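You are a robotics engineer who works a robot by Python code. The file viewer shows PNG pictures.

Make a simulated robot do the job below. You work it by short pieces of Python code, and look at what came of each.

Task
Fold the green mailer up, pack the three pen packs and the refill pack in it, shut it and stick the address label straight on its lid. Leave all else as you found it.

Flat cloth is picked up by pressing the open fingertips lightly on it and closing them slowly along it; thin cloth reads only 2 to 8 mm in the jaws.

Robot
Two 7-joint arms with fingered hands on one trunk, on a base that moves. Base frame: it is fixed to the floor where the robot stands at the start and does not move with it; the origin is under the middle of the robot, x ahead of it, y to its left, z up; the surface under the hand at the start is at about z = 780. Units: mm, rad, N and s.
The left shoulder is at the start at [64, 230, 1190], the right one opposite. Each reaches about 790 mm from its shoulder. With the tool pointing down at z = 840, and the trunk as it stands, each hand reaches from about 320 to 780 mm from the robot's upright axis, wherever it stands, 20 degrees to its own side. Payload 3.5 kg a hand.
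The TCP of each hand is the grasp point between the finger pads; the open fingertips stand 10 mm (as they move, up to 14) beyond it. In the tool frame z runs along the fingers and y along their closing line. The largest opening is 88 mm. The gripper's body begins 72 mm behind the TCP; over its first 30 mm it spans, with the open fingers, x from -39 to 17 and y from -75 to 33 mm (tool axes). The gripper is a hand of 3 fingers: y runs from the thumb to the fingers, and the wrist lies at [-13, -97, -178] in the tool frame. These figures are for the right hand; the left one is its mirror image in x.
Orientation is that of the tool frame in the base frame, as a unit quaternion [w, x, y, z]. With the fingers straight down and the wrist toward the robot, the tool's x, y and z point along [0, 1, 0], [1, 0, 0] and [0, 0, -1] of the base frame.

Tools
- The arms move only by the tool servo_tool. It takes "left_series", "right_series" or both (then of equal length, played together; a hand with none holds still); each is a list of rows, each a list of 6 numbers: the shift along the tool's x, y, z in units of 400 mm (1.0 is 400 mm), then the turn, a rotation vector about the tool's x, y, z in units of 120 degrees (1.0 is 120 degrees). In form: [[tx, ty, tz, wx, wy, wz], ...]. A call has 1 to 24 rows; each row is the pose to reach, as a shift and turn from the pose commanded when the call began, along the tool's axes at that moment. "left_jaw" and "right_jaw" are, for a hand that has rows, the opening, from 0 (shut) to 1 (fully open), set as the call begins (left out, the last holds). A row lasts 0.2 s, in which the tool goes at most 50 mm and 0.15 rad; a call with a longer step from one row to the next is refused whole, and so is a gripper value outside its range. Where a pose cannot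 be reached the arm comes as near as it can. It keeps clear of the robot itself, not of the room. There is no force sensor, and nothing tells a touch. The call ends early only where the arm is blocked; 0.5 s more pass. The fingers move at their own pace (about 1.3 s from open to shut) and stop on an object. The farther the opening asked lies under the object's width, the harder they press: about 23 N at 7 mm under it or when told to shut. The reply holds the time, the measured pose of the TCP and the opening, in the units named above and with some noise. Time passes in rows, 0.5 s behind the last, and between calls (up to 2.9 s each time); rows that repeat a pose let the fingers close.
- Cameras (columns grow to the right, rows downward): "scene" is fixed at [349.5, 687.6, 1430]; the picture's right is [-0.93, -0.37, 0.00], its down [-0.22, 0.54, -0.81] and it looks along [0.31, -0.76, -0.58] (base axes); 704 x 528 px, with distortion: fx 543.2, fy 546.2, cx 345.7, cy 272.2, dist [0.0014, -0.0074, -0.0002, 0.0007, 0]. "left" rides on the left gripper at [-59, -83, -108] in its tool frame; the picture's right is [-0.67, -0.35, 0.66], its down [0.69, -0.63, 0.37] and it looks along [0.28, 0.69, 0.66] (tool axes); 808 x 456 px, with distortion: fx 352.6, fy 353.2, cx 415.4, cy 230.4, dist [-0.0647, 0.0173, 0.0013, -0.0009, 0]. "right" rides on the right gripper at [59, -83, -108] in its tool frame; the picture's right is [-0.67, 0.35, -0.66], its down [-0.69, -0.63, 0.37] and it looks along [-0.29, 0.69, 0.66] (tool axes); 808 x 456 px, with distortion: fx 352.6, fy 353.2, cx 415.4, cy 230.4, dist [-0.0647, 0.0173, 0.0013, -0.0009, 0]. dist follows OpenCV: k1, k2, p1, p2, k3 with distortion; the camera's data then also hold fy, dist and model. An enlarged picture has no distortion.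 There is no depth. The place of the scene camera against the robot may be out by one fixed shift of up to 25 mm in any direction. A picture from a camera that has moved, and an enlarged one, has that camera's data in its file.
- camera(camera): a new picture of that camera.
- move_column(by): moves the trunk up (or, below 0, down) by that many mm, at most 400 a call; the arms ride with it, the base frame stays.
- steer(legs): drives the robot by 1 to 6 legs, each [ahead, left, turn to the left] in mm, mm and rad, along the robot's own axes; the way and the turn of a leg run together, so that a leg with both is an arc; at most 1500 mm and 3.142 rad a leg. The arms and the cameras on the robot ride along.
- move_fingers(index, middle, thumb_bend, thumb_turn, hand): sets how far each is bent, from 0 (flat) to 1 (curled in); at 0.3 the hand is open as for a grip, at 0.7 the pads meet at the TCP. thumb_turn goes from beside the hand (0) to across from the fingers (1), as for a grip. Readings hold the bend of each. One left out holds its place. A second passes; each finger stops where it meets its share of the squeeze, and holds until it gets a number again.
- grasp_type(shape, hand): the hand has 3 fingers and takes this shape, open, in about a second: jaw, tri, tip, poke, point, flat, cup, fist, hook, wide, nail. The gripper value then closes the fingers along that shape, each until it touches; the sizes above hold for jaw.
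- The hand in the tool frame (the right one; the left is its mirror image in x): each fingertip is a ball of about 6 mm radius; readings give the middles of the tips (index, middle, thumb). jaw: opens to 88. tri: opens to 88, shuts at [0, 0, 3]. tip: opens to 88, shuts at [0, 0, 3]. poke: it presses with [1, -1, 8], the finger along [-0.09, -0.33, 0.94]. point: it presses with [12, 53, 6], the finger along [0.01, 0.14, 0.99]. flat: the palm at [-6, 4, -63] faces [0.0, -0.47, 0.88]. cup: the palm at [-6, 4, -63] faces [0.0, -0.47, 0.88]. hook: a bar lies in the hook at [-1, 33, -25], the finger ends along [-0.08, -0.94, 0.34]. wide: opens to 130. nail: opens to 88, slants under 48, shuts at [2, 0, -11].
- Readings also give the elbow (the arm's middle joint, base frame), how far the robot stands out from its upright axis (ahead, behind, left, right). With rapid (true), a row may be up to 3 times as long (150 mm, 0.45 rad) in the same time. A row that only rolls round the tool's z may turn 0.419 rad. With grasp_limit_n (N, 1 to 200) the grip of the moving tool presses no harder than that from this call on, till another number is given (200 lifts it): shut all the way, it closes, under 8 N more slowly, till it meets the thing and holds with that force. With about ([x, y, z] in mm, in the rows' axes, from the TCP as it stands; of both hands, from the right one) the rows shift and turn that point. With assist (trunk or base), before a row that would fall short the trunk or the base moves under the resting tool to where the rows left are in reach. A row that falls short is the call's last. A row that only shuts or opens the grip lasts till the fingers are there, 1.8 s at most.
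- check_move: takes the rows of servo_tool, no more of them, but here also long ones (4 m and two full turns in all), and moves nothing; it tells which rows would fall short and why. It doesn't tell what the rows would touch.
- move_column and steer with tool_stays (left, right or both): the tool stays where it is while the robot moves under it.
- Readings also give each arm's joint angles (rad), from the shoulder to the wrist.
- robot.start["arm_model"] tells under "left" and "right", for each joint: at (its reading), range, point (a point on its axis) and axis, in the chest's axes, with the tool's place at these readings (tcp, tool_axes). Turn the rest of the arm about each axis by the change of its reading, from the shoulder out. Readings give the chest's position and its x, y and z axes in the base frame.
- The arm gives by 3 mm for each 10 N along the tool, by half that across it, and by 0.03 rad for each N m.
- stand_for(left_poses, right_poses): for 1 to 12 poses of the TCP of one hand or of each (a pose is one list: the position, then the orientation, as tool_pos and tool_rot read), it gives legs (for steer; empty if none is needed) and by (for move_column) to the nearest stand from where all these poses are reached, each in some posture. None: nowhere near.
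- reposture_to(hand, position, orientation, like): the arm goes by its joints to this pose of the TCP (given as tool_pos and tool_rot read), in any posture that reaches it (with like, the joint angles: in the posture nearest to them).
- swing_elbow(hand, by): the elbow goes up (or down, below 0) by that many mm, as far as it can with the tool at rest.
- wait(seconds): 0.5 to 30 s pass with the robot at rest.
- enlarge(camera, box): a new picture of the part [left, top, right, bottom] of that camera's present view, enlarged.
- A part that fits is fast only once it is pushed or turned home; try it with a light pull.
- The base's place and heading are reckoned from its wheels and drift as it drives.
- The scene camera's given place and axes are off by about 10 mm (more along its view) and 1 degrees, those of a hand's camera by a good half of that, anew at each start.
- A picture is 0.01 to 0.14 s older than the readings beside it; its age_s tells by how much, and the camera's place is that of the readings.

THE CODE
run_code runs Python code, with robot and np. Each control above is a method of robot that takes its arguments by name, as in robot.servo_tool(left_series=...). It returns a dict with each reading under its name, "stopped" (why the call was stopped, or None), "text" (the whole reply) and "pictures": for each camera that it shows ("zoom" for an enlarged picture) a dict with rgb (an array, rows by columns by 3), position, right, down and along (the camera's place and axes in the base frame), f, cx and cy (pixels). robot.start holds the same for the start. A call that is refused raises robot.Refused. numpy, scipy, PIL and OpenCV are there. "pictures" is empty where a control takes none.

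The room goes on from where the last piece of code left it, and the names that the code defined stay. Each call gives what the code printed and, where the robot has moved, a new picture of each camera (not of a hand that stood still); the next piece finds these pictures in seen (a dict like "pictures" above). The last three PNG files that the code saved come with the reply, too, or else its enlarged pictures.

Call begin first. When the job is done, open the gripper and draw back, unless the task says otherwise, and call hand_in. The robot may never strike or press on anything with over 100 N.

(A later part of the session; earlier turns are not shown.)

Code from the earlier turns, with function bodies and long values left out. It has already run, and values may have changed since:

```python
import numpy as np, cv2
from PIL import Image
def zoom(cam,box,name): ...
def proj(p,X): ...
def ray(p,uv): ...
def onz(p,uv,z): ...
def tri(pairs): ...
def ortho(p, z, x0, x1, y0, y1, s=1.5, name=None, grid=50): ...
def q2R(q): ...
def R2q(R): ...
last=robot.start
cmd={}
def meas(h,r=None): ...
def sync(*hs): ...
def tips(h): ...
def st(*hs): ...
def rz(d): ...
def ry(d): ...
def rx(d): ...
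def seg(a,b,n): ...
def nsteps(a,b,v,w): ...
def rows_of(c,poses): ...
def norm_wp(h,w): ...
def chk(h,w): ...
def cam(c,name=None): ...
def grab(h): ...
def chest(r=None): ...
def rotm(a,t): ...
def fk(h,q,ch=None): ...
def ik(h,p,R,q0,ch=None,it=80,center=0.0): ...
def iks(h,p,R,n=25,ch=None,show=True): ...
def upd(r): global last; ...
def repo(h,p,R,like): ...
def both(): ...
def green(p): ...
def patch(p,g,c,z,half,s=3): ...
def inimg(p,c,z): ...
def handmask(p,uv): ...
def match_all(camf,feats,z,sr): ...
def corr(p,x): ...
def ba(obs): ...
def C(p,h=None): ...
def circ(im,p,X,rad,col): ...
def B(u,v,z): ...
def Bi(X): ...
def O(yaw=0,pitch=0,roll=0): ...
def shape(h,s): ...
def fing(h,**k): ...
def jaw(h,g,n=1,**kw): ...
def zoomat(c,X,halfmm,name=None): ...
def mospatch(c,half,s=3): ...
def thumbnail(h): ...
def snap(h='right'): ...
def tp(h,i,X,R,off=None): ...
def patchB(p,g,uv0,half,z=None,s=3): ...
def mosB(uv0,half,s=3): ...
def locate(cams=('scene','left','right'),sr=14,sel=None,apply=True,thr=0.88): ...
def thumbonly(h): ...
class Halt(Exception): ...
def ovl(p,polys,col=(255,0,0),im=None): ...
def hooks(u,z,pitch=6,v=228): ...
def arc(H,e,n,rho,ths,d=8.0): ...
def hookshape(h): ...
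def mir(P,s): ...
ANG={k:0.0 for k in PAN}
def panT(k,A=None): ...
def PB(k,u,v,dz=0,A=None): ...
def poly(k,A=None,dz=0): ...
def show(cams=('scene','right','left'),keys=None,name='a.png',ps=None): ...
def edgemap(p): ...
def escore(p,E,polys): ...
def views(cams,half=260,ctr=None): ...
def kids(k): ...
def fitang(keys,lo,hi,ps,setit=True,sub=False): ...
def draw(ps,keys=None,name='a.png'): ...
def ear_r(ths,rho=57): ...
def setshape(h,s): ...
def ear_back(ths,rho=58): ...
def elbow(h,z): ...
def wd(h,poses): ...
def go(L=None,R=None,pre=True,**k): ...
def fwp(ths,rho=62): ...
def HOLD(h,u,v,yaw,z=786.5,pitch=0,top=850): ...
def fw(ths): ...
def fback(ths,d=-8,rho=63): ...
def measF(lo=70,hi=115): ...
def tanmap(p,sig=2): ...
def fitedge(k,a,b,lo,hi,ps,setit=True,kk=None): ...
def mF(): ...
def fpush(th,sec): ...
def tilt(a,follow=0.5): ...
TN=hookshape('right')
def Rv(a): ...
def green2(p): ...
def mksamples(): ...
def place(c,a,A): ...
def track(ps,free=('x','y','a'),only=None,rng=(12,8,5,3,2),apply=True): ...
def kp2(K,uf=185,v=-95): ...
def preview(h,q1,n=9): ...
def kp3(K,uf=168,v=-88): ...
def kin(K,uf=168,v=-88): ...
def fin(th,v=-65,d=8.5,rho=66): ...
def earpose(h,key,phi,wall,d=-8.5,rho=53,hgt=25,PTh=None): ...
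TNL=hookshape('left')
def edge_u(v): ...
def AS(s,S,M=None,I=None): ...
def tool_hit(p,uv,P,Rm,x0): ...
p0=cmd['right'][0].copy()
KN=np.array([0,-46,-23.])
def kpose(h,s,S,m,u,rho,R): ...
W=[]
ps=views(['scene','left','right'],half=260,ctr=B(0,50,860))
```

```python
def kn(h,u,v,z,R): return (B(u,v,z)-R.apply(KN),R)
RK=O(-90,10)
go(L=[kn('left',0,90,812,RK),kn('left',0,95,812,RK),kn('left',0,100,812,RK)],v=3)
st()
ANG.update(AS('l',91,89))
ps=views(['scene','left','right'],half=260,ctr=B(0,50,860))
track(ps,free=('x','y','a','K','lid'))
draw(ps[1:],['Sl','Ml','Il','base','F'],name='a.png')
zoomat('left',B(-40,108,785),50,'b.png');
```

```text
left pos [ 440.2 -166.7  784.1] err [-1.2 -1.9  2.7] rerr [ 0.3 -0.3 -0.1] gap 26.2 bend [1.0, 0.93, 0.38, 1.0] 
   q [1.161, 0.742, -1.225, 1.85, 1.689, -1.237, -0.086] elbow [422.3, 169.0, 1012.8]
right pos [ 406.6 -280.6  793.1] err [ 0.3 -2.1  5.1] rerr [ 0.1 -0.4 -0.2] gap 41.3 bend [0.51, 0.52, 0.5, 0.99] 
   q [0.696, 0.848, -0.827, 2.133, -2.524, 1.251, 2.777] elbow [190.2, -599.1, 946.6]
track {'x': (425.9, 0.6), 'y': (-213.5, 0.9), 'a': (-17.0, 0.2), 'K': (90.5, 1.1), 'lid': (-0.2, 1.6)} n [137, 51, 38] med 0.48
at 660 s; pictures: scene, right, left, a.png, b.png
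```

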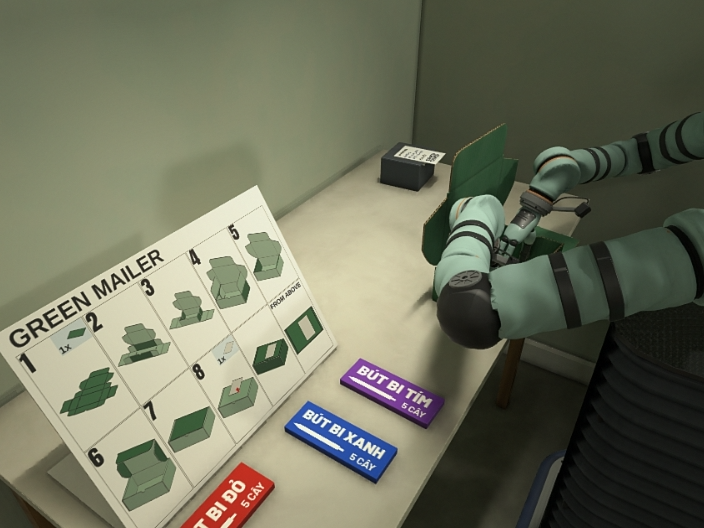

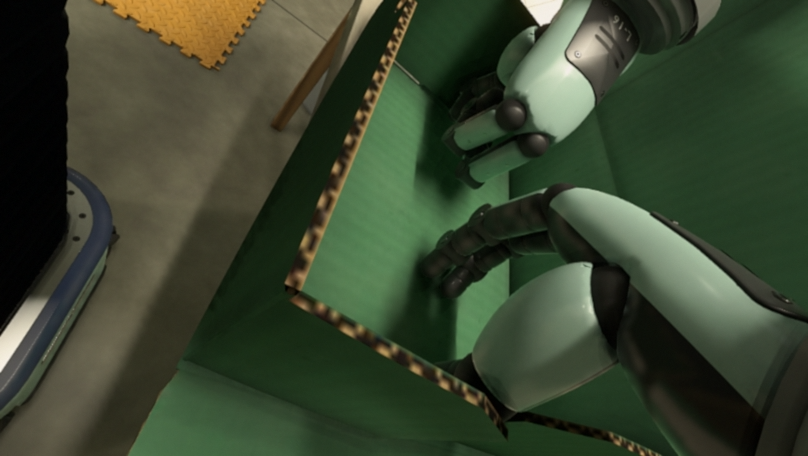

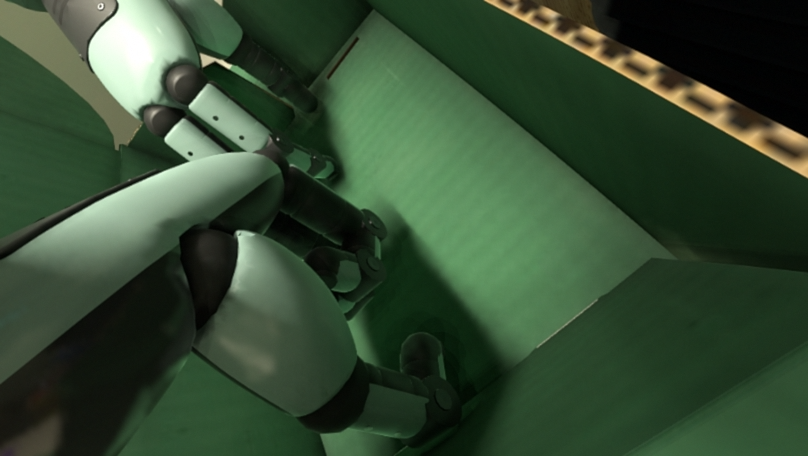

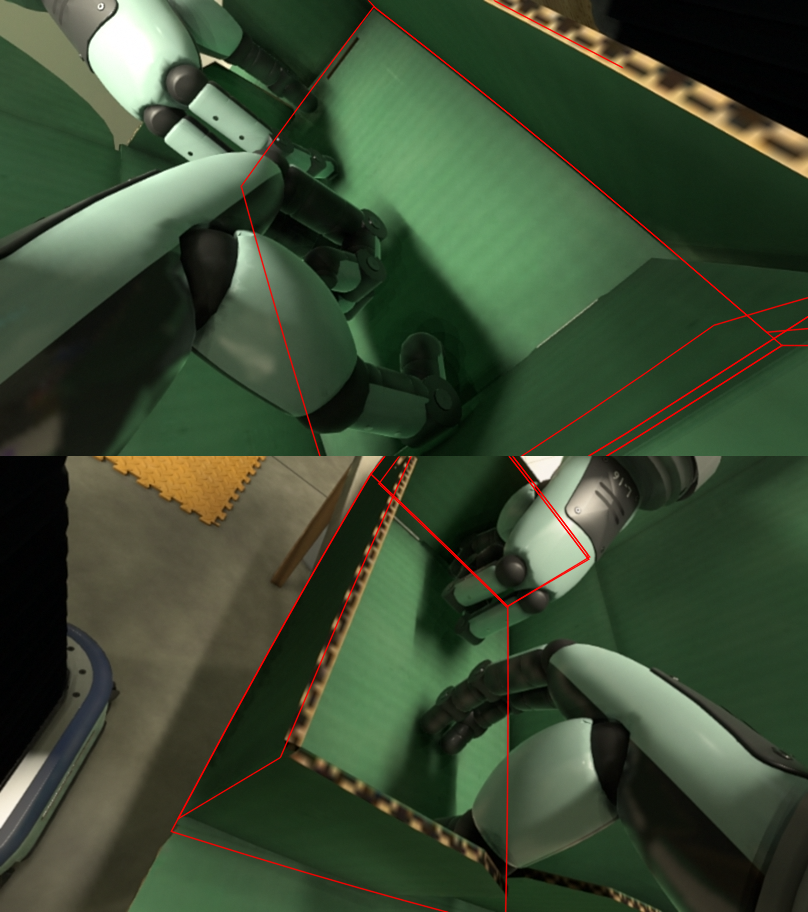

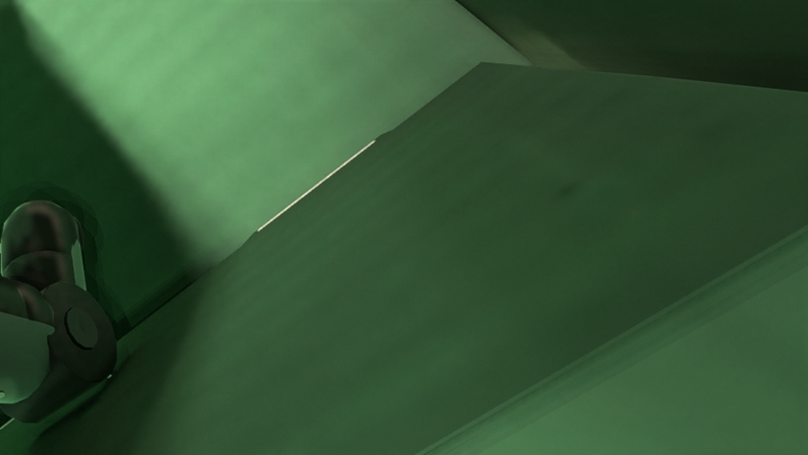

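```python
pl,pr=ps[1],ps[2]
for nm,uv,z in (('corner',(653,259),786),('tab a',(598,298),783),('tab b',(537,347),783),('crease a',(808,325),857),('crease b',(620,440),857),('crease a',(808,325),852),('crease b',(620,440),852),('slot r a',(358,38),783),('slot r b',(329,78),783),('floor corner r',(374,10),783)):
    print(nm,Bi(onz(pl,uv,z)).round(1))
print(Bi(pl['position']), Bi(meas('left')[0]+meas('left')[1].apply(KN)), last['left_fingertips'])
z=zoomat('right',B(-20,105,800),70,'b.png')
print([Bi(t).round(0) for t in tips('right')])
```

```text
corner [-69.7  87.  786. ]
tab a [-52.4  85.6 783. ]
tab b [-29.6  85.8 783. ]
crease a [-66.3 108.  857. ]
crease b [-50.4 107.7 857. ]
crease a [-67.3 108.5 852. ]
crease b [-49.2 108.2 852. ]
slot r a [ -55.4 -104.5  783. ]
slot r b [ -26.5 -103.2  783. ]
floor corner r [ -73.3 -109.6  783. ]
[-59.001 103.919 892.919] [ -0.363  90.086 814.996] [[-4.6, -5.1, -47.7], [7.0, -3.5, -40.4], [0.4, -23.9, -11.7]]
[array([  4., -43., 790.]), array([ 18., -47., 790.]), array([ -7., -96., 791.])]
at 660 s; pictures: b.png
```

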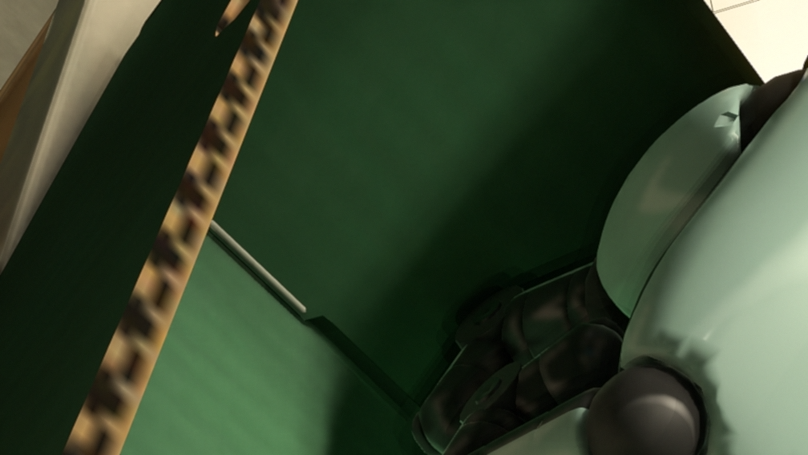

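```python
W=[kn('left',0,84,812,RK)]
for m,u,r,pt in ((76,0,46,7),(70,0,44,3),(63,0,46,3),(56,0,45,0),(48,0,45,0)):
    W.append(kpose('left','l',92,m,u,r,O(-90,pt)))
go(L=W,v=7)
go(L=(B(-5,60,930),O(-90,0)),v=15)
ANG.update(AS('l',78,62))
ps=views(['scene','left','right'],half=260,ctr=B(0,50,860))
track(ps,free=('x','y','a','Sl','Ml','Il','K','lid'))
draw(ps,['Sl','Ml','Il','base','F'],name='a.png')
```

```text
track {'x': (426.9, 0.8), 'y': (-214.1, 1.1), 'a': (-17.0, 0.2), 'Sl': (84.5, 2.4), 'Ml': (82.4, 35.8), 'Il': (34.3, 37.9), 'K': (90.2, 1.5), 'lid': (0.1, 2.2)} n [52, 107, 75] med 0.5
at 665 s; pictures: scene, right, left, a.png
```

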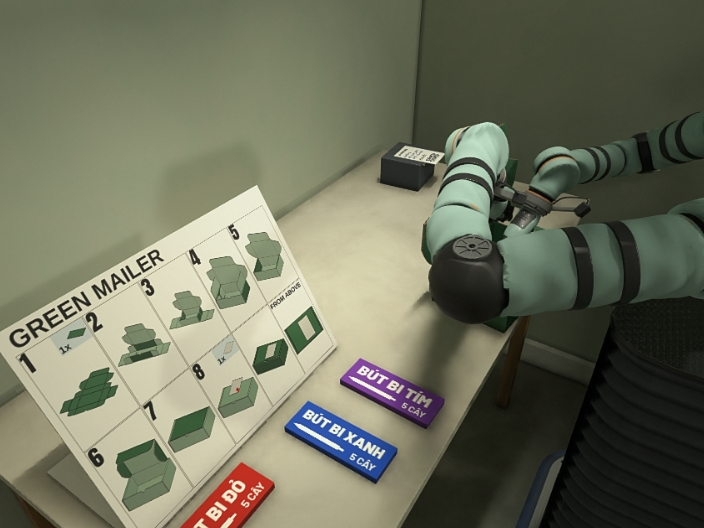

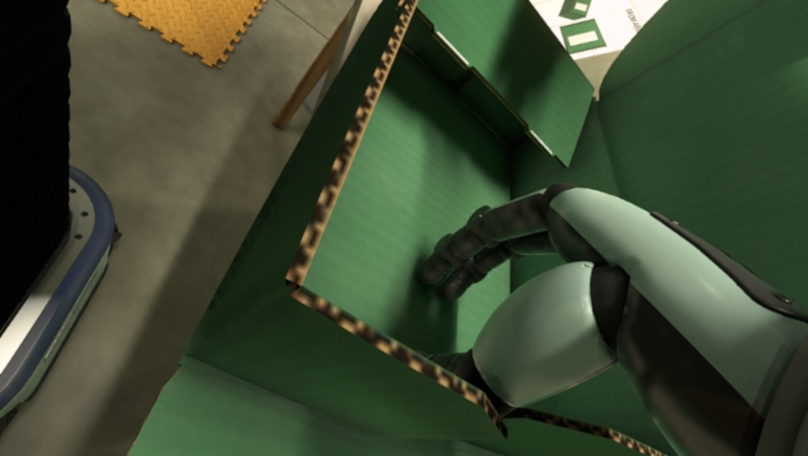

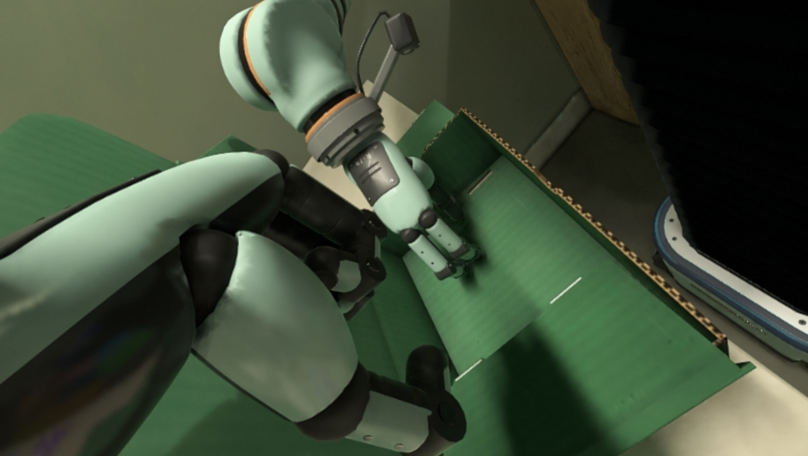

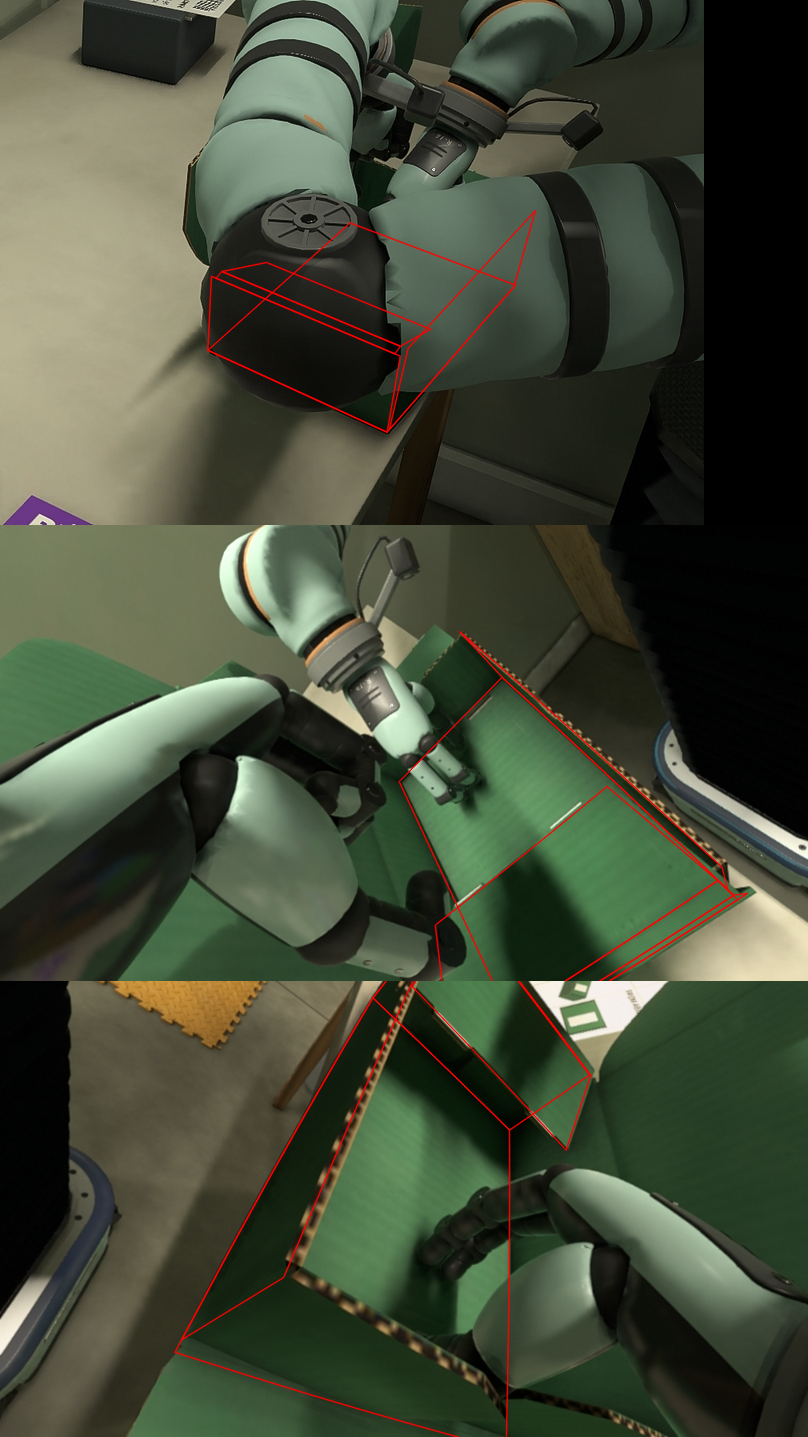

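```python
p0=cmd['right'][0].copy()
go(R=(p0+[0,0,12],None),v=8); go(R=(B(0,-55,800),O(75,0)),v=10); go(R=(B(0,-55,789),None),v=5)
shape('left','jaw'); upd(robot.wait(seconds=1.0))
go(L=(B(0,102,900),O(-90,0)),lj=58/88,v=20,grasp_limit_n=200)
go(L=(B(0,102,852),None),v=12)
st();print([np.round(Bi(t),0) for t in tips('left')])
ps=views(['left','right'])
draw(ps,['Sl','Ml','Il','base','F'],name='a.png')
```

```text
left pos [ 456.8 -116.2  851.5] err [ 0.   0.4 -0.5] rerr [0.2 0.3 0. ] gap 59.3 bend [0.44, 0.44, 0.42, 0.99] 
   q [1.094, 0.995, -1.026, 1.965, 1.991, -1.206, -0.328] elbow [396.0, 239.0, 1042.0]
right pos [ 411.1 -266.9  791.8] err [ 0.3 -0.2  2.8] rerr [ 0.2 -0.4 -0.3] gap 40.2 bend [0.53, 0.52, 0.5, 1.0] 
   q [0.726, 0.819, -0.853, 2.122, -2.555, 1.26, 2.817] elbow [198.6, -590.2, 945.7]
[array([ -6.,  67., 848.]), array([  9.,  68., 849.]), array([ -0., 139., 849.])]
at 672 s; pictures: scene, right, left, a.png
```

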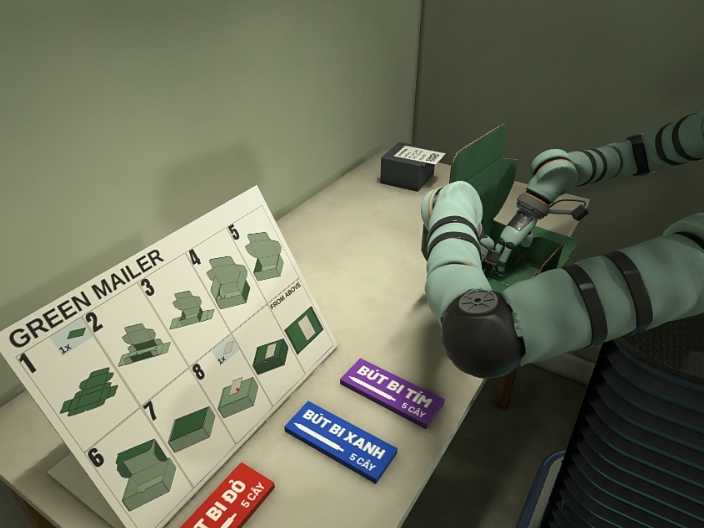

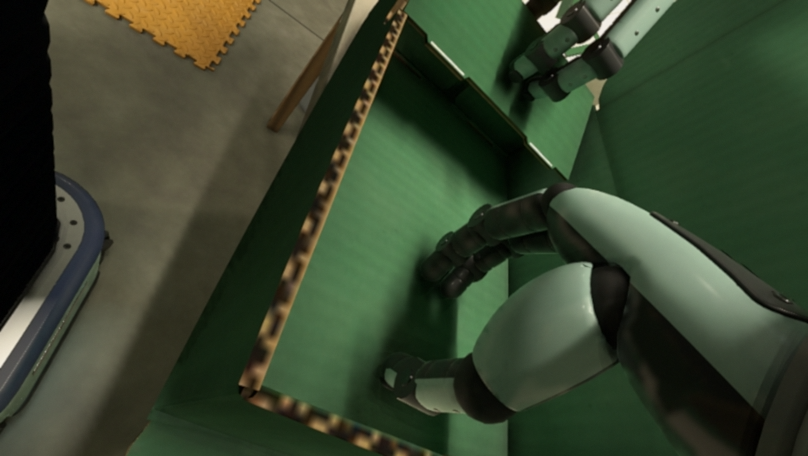

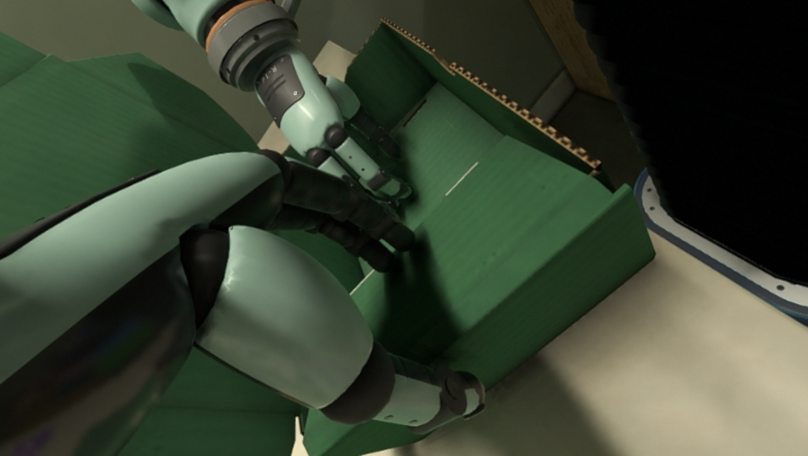

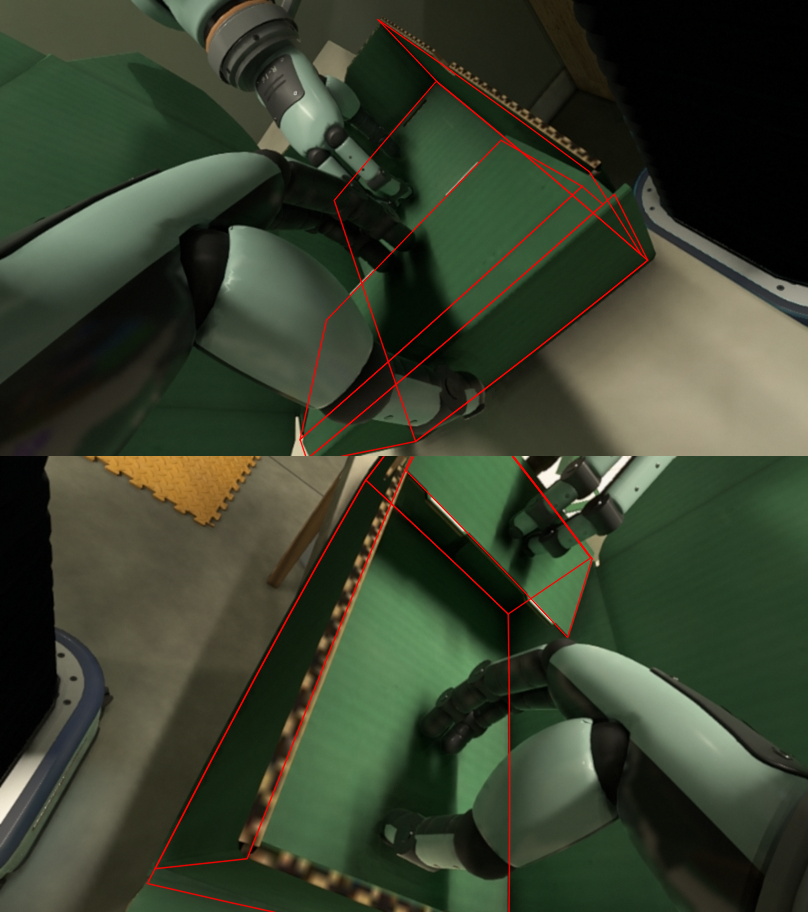

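```python
def pstep(h,sg,vf,vt,z,u=0,R=None,**k):
    R=O(-90*sg,0) if R is None else R
    g=max(0,(vt-vf-12)/88)
    go(**{('L' if h=='left' else 'R'):(B(u,sg*(vf+vt)/2,z+4),R),('lj' if h=='left' else 'rj'):g},v=5,**k)
    print([np.round(Bi(t),0) for t in tips(h)],last[h+'_gap'] if h+'_gap' in last else '')
for vf,vt,z in ((68,135,834),(72,131,821),(79,128,811),(86,126,804)):
    pstep('left',1,vf,vt,z)
st()
ps=views(['left','right'])
ANG.update(AS('l',90,80))
draw(ps,['Sl','Ml','Il','base','F'],name='a.png')
```

```text
[array([ -4.,  70., 837.]), array([  9.,  69., 836.]), array([  1., 137., 836.])] 
[array([ -5.,  72., 823.]), array([ 10.,  72., 823.]), array([  2., 132., 823.])] 
[array([ -6.,  83., 813.]), array([  8.,  81., 813.]), array([ -1., 124., 813.])] 
[array([ -5.,  88., 808.]), array([  9.,  89., 808.]), array([ -1., 124., 809.])] 
left pos [ 457.5 -112.2  810. ] err [-0.4  0.6  2. ] rerr [0.2 0.1 0. ] gap 27.3 bend [0.61, 0.61, 0.57, 1.0] 
   q [1.016, 0.956, -1.044, 1.908, 1.92, -1.164, -0.41] elbow [389.7, 241.9, 1019.9]
right pos [ 411.5 -268.   792.6] err [ 0.7 -1.3  3.6] rerr [-0.1 -0.2 -0.2] gap 39.7 bend [0.52, 0.52, 0.52, 1.0] 
   q [0.73, 0.819, -0.855, 2.119, -2.553, 1.265, 2.815] elbow [200.9, -590.6, 947.4]
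at 676 s; pictures: scene, left, a.png
```

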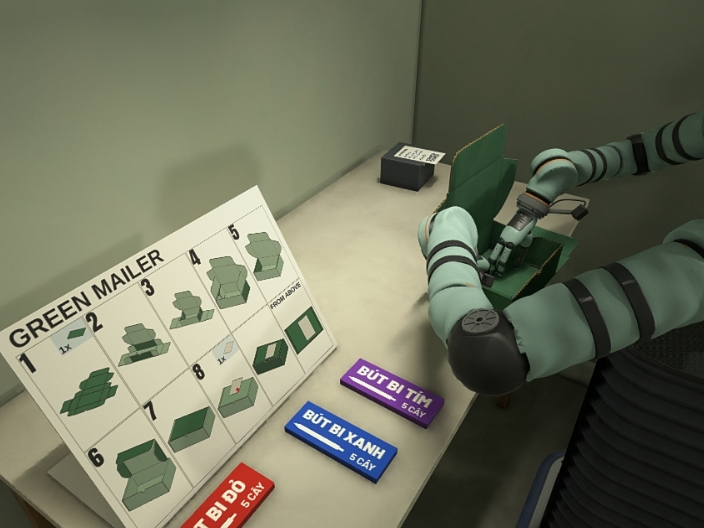

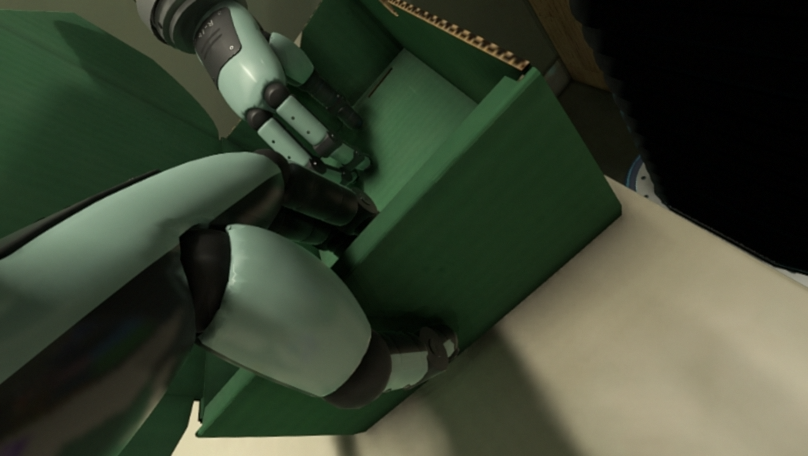

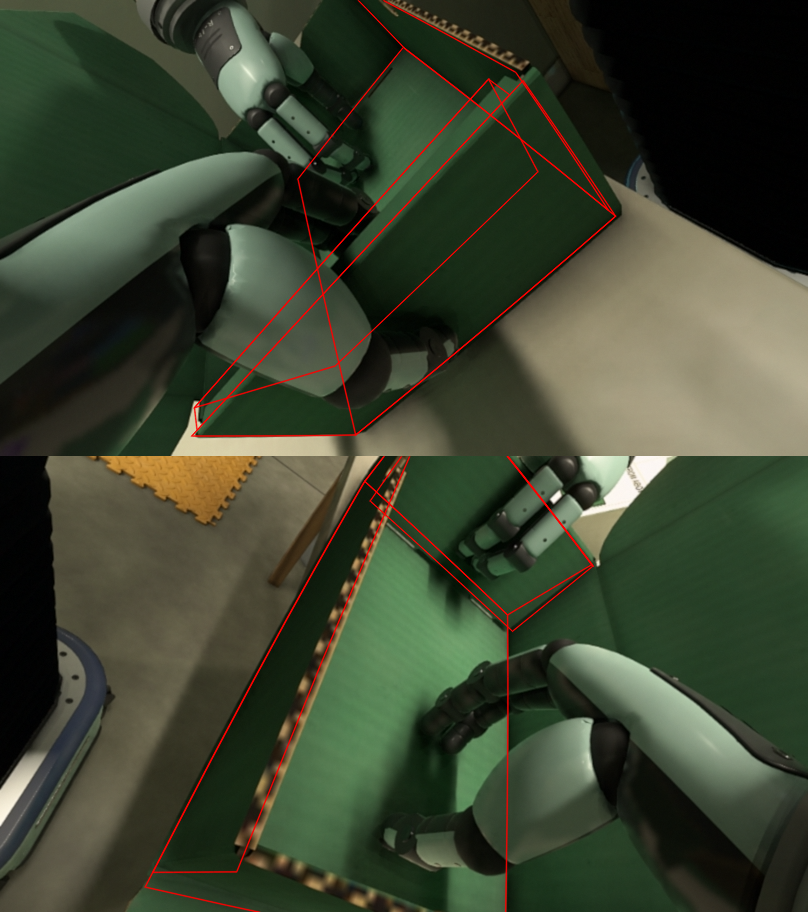

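```python
go(L=(B(0,110,806),None),lj=0.1,v=2,hold=3)
print([np.round(Bi(t),0) for t in tips('left')]); st()
go(L=(B(0,112,807),None),lj=0.0,v=2,hold=8)
print([np.round(Bi(t),0) for t in tips('left')]); st()
ANG.update(AS('l',90,90))
ps=views(['left','right'])
draw(ps,['Sl','Ml','Il','base','F'],name='a.png')
z=zoomat('right',B(-10,105,800),80,'b.png')
```

```text
[array([ -7.,  94., 806.]), array([  9.,  92., 807.]), array([ -1., 123., 808.])]
left pos [ 458.2 -109.8  808.5] err [-0.9 -0.8  2.5] rerr [-0.2  0.3 -0.1] gap 21.8 bend [0.62, 0.62, 0.6, 1.0] 
   q [1.005, 0.96, -1.04, 1.899, 1.93, -1.162, -0.431] elbow [386.4, 242.5, 1019.2]
right pos [ 411.5 -268.3  792.7] err [ 0.7 -1.6  3.7] rerr [ 0.  -0.4 -0.4] gap 36.8 bend [0.53, 0.52, 0.54, 1.0] 
   q [0.73, 0.819, -0.855, 2.119, -2.553, 1.264, 2.815] elbow [201.3, -588.1, 946.1]
[array([ -5.,  97., 806.]), array([  9.,  97., 807.]), array([ -0., 123., 807.])]
left pos [ 459.3 -107.6  808.2] err [-0.4 -0.5  1.2] rerr [-0.1  0.2 -0.1] gap 20.6 bend [0.64, 0.64, 0.61, 1.0] 
   q [1.004, 0.967, -1.038, 1.904, 1.929, -1.161, -0.429] elbow [386.0, 244.2, 1015.8]
right pos [ 411.5 -268.1  792.5] err [ 0.7 -1.4  3.5] rerr [ 0.  -0.  -0.4] gap 40.9 bend [0.52, 0.52, 0.52, 1.0] 
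   q [0.731, 0.819, -0.855, 2.121, -2.557, 1.267, 2.819] elbow [201.8, -589.3, 944.8]
at 681 s; pictures: scene, left, a.png, b.png
```

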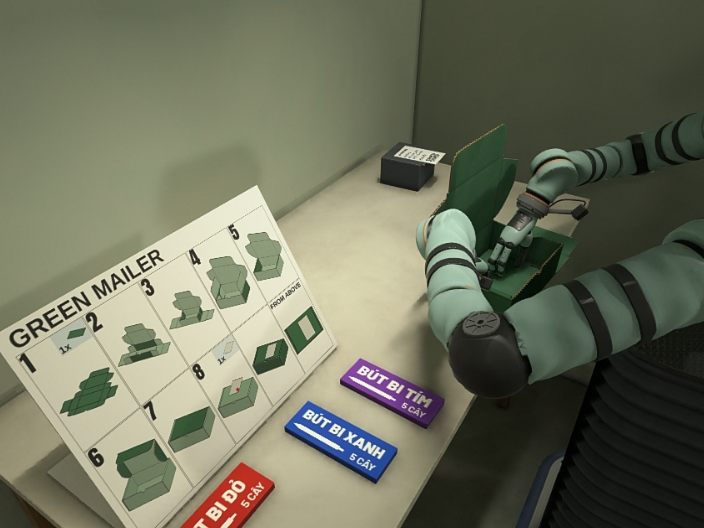

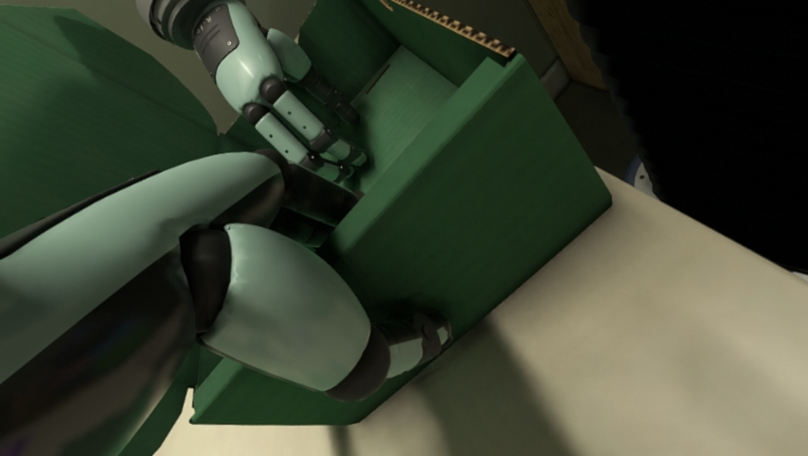

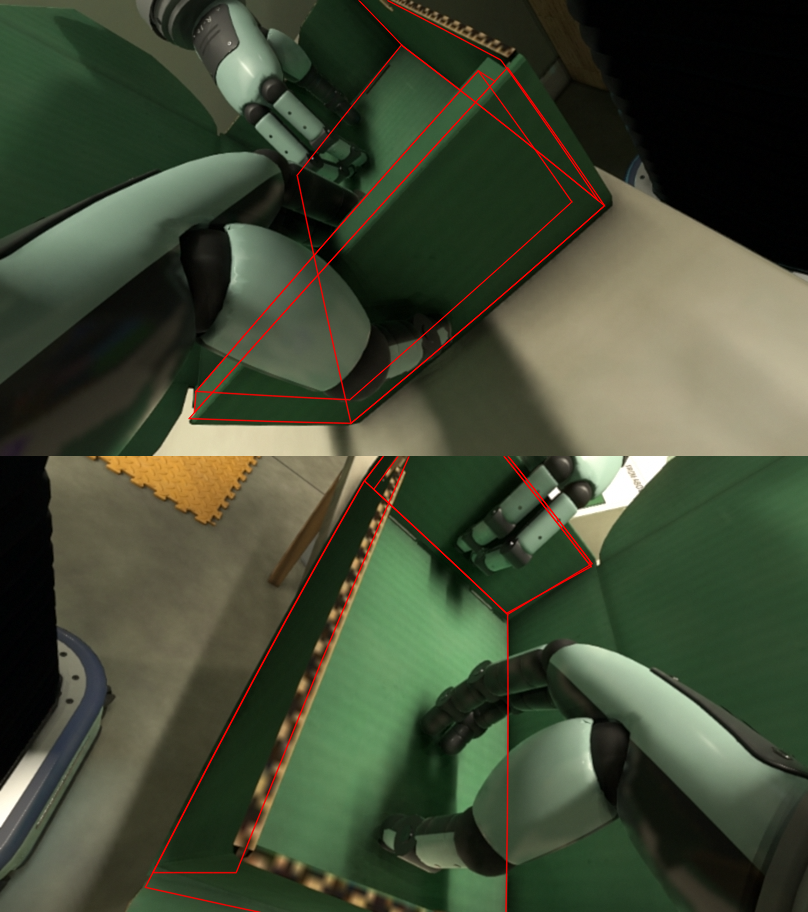

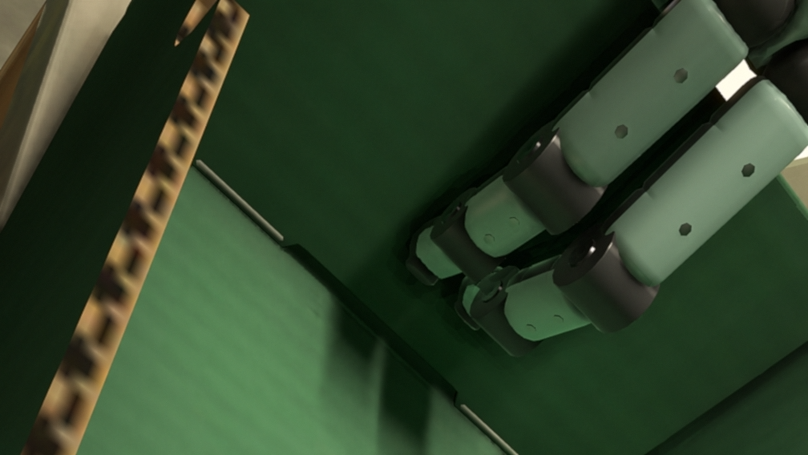

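```python
for uv in ((197,163),(283,241),(461,407),(515,453)): print(Bi(onz(z,uv,784)).round(1))
for i in range(3):
    upd(robot.wait(seconds=2.5)); print([np.round(Bi(t),1) for t in tips('left')],last['left_fingertips'])
st()
z=zoomat('right',B(-10,105,800),80,'b.png')
```

```text
[-51.3  98.5 784. ]
[-28.2  99.  784. ]
[ 27.9  98.8 784. ]
[ 47.4 100.2 784. ]
[array([ -6.1, 105. , 807. ]), array([  8.8, 105.7, 807.6]), array([ -0.5, 121.8, 807.2])] [[-5.7, 8.9, 0.9], [9.2, 8.3, 0.3], [-0.1, -7.9, 0.7]]
[array([ -5.6, 104.4, 805.8]), array([  7.8, 104. , 807.9]), array([  0.2, 120.8, 806.9])] [[-5.2, 9.0, 1.8], [8.2, 9.4, -0.3], [0.6, -7.4, 0.7]]
[array([ -5.6, 104.4, 805.8]), array([  7.8, 104. , 807.9]), array([  0.2, 120.8, 806.9])] [[-5.2, 9.0, 1.8], [8.2, 9.4, -0.3], [0.6, -7.4, 0.7]]
left pos [ 459.7 -105.6  807.6] err [0.  1.5 0.6] rerr [0.1 0.1 0.1] gap 12.2 bend [0.7, 0.7, 0.65, 1.0] 
   q [1.004, 0.967, -1.04, 1.904, 1.929, -1.162, -0.429] elbow [386.1, 244.9, 1017.6]
right pos [ 410.1 -268.1  793.4] err [-0.7 -1.4  4.4] rerr [-0.  -0.1 -0.2] gap 39.6 bend [0.52, 0.52, 0.52, 1.0] 
   q [0.731, 0.819, -0.855, 2.121, -2.553, 1.267, 2.815] elbow [203.3, -588.1, 942.5]
at 688 s; pictures: scene, left, b.png
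```

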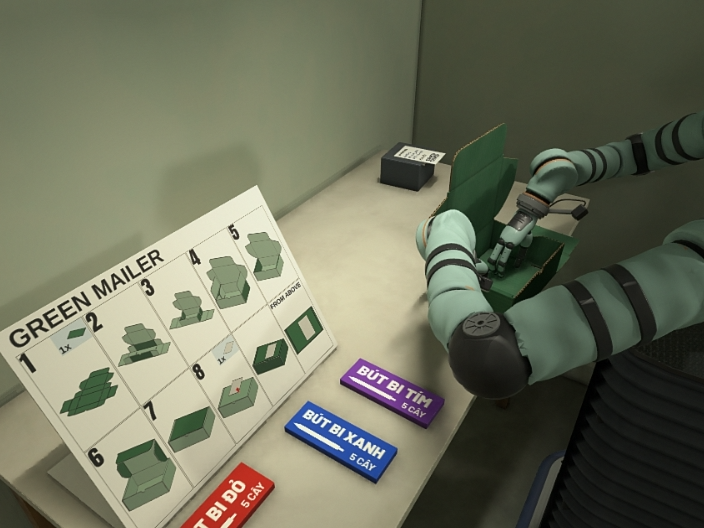

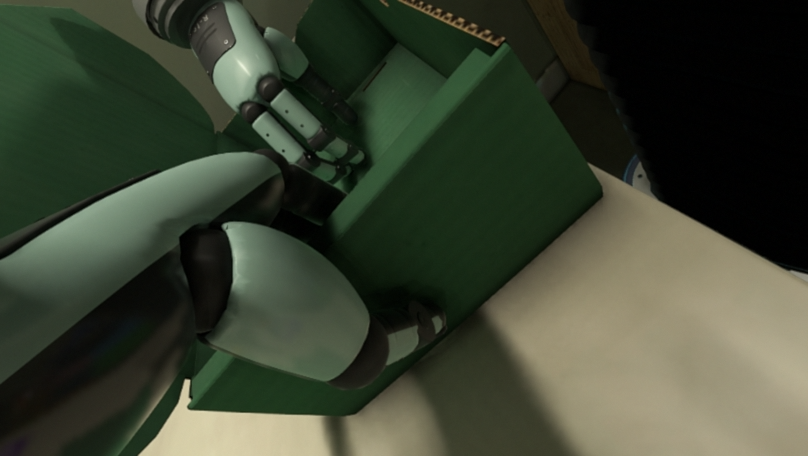

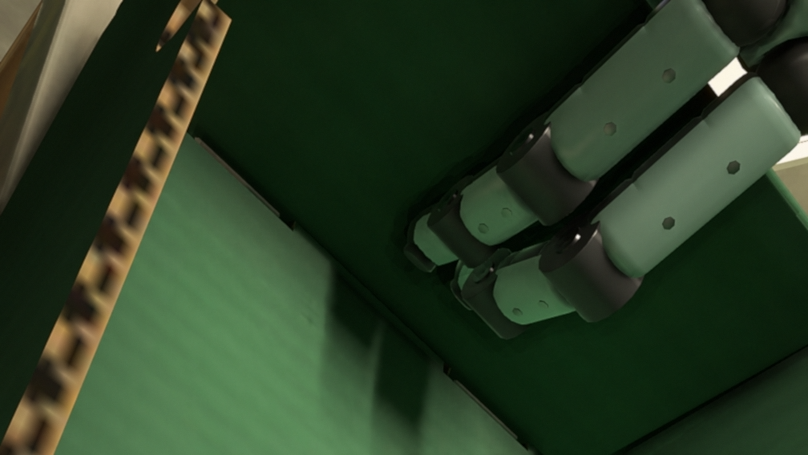

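```python
upd(robot.wait(seconds=15))
go(L=(B(0,112,807),None),lj=0.4,hold=5)
go(L=(B(0,112,900),None),v=15)
z=zoomat('right',B(-10,105,800),80,'b.png')
go(L=(B(-20,160,930),None),v=25)
ps=views(['scene','left','right'],half=260,ctr=B(0,0,860))
track(ps,free=('x','y','a','Sl','F','K','lid','Wr'))
draw(ps,name='a.png')
```

```text
track {'x': (425.5, 1.1), 'y': (-215.8, 0.8), 'a': (-17.1, 0.3), 'Sl': (-199.1, 11.1), 'F': (87.8, 0.9), 'K': (89.1, 1.5), 'lid': (1.7, 2.0), 'Wr': (5.9, 1.6)} n [183, 134, 15] med 0.63
at 709 s; pictures: scene, left, b.png, a.png
```

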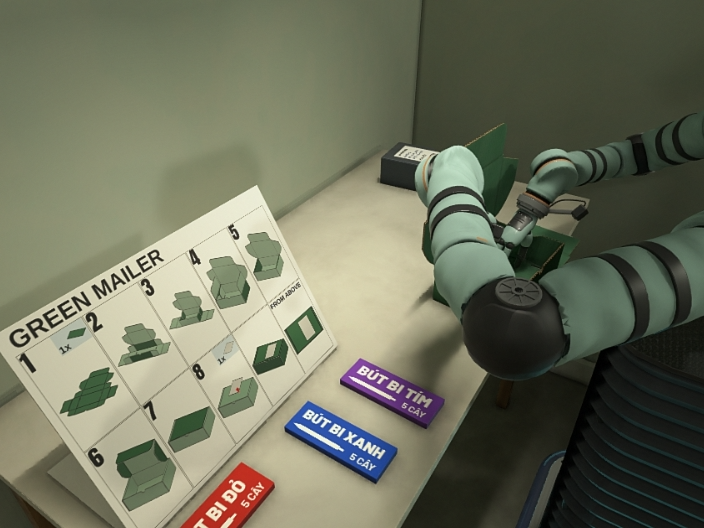

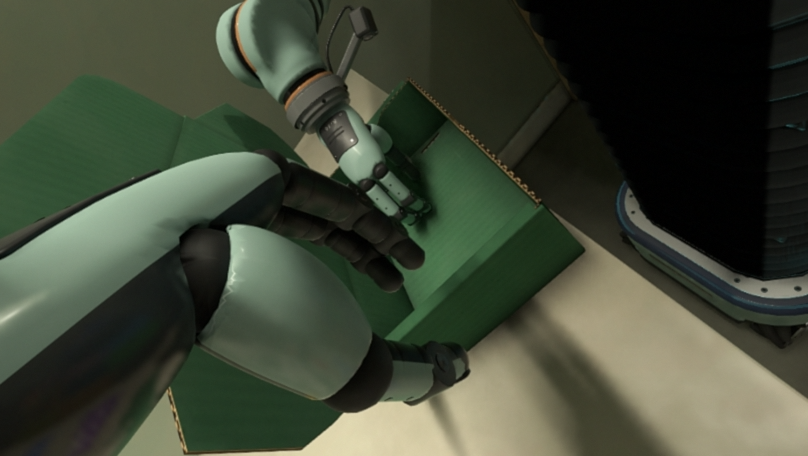

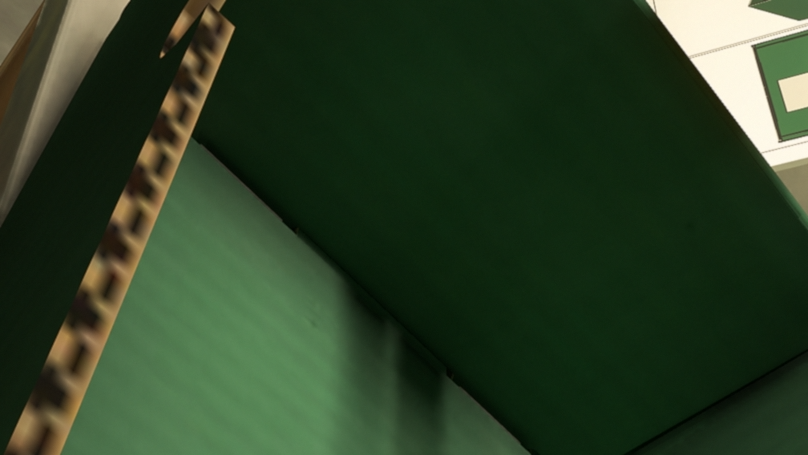

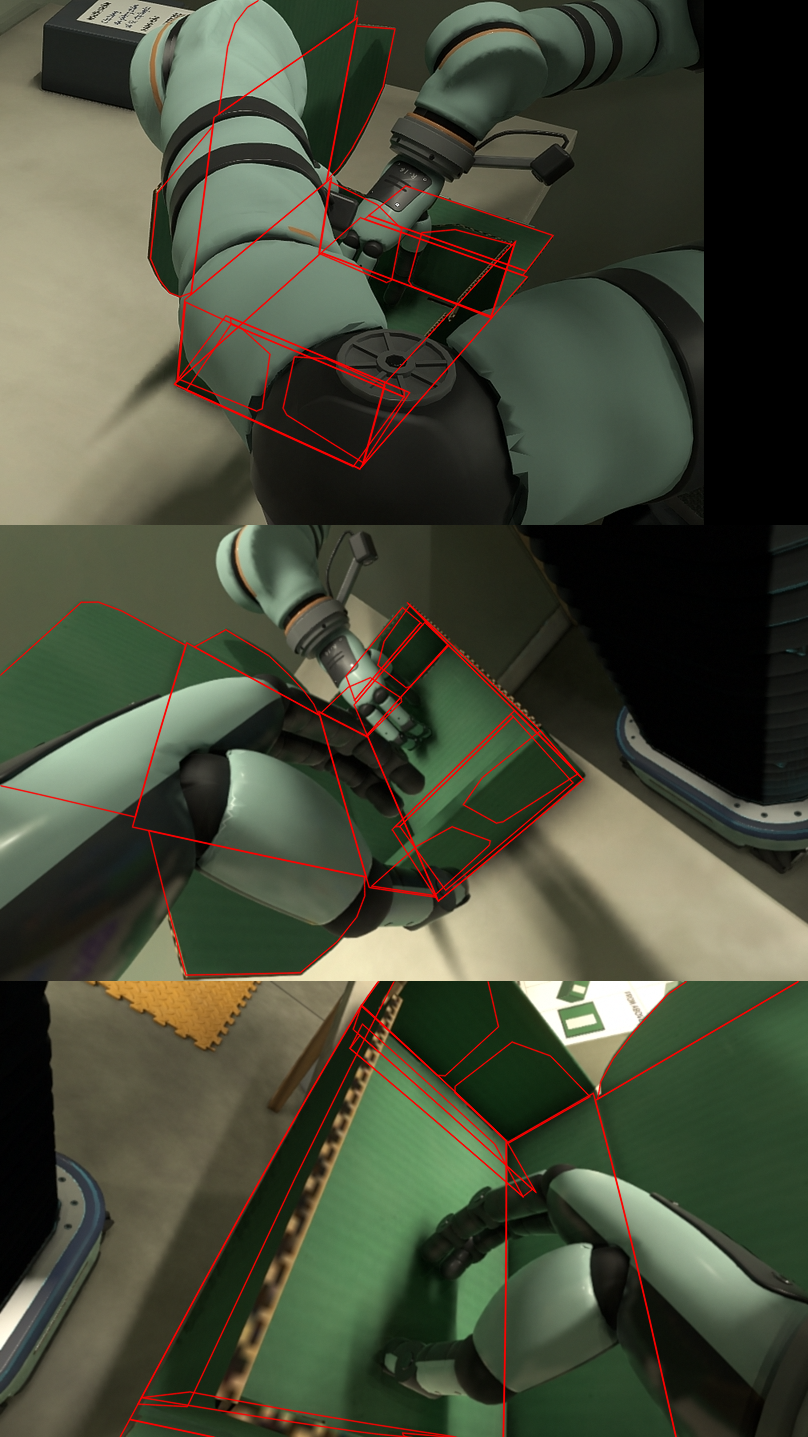

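```python
ANG.update(Sl=90,Ml=90,Il=90,F=89.5)
go(R=(B(0,-55,900),None),v=15)
go(R=(B(-40,-170,930),O(80,0)),v=25)
print([round(edge_u(v),1) for v in (-269,-255,-230,-200,-117,0,117)])
for pos,R in ((tp('right',2,B(-60,-290,766),O(90,-15),TN)),(tp('right',2,B(-30,-180,900),O(90,-15),TN)),(B(0,-110,806),O(90,0))):
    print(Bi(pos).round(0)); iks('right',pos,R)
ps=views(['scene','left','right'],half=300,ctr=B(0,-60,860))
track(ps,free=('x','y','a','K','lid','Wr'))
draw(ps,name='a.png')
```

```text
[np.float64(-38.2), np.float64(-39.8), np.float64(-42.7), np.float64(-46.2), np.float64(-56.0), np.float64(-69.6), np.float64(-83.3)]
[ -60. -260.  762.]
   [-0.12  0.93 -0.05  2.02  2.12 -1.39 -0.9 ] margin 0.49 elbow [ -21. -614.  938.] wrist [ 263. -584.  909.]
   [-0.11  1.03 -0.12  2.02 -1.7   1.27  1.48] margin 0.49 elbow [ -16. -630.  958.] wrist [ 263. -584.  909.]
   [ 0.7   1.6  -1.35  2.06 -0.57  0.55  1.02] margin 0.45 elbow [  90. -683. 1115.] wrist [ 263. -584.  909.]
   [ 1.44  1.53 -2.26  2.05 -2.76 -0.52 -2.48] margin 0.1 elbow [ 151. -671. 1159.] wrist [ 263. -584.  909.]
   [ 1.64  0.01  2.53  2.04 -0.22 -2.55 -2.35] margin 0.04 elbow [ 369. -363. 1060.] wrist [ 263. -584.  909.]
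[ -30. -150.  896.]
   [ 0.41  1.21 -0.35  2.3  -1.71  1.11  2.19] margin 0.22 elbow [  98. -662. 1010.] wrist [ 324. -488. 1043.]
   [ 0.42  1.23 -0.37  2.3   2.04 -1.08 -0.36] margin 0.22 elbow [  99. -664. 1016.] wrist [ 324. -487. 1043.]
   [ 1.07  1.57 -1.22  2.33 -1.17  0.54  2.09] margin 0.19 elbow [ 133. -677. 1144.] wrist [ 324. -488. 1043.]
   [ 2.17  1.39 -2.55  2.31 -2.6  -0.32 -2.28] margin 0.02 elbow [ 195. -628. 1258.] wrist [ 324. -487. 1043.]
[  -0. -110.  806.]
   [ 0.56  0.83 -0.56  2.1   1.68 -1.49 -0.08] margin 0.42 elbow [ 160. -597.  929.] wrist [ 377. -417.  984.]
   [ 0.6   0.89 -0.63  2.1  -2.27  1.4   2.26] margin 0.41 elbow [ 165. -608.  945.] wrist [ 377. -417.  984.]
   [ 1.12  1.18 -1.31  2.12  1.64 -0.78 -0.14] margin 0.39 elbow [ 219. -640. 1072.] wrist [ 377. -417.  984.]
   [ 1.94  1.   -2.35  2.11 -0.16  0.01  1.54] margin 0.22 elbow [ 297. -568. 1215.] wrist [ 377. -417.  984.]
   [ 1.95  0.99 -2.36  2.11 -2.27 -0.02 -2.61] margin 0.2 elbow [ 299. -566. 1217.] wrist [ 377. -417.  984.]
track {'x': (424.5, 0.6), 'y': (-217.7, 0.6), 'a': (-17.0, 0.2), 'K': (86.9, 1.2), 'lid': (4.1, 1.6), 'Wr': (8.1, 1.4)} n [231, 155, 157] med 1.2
at 713 s; pictures: scene, right, a.png
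```

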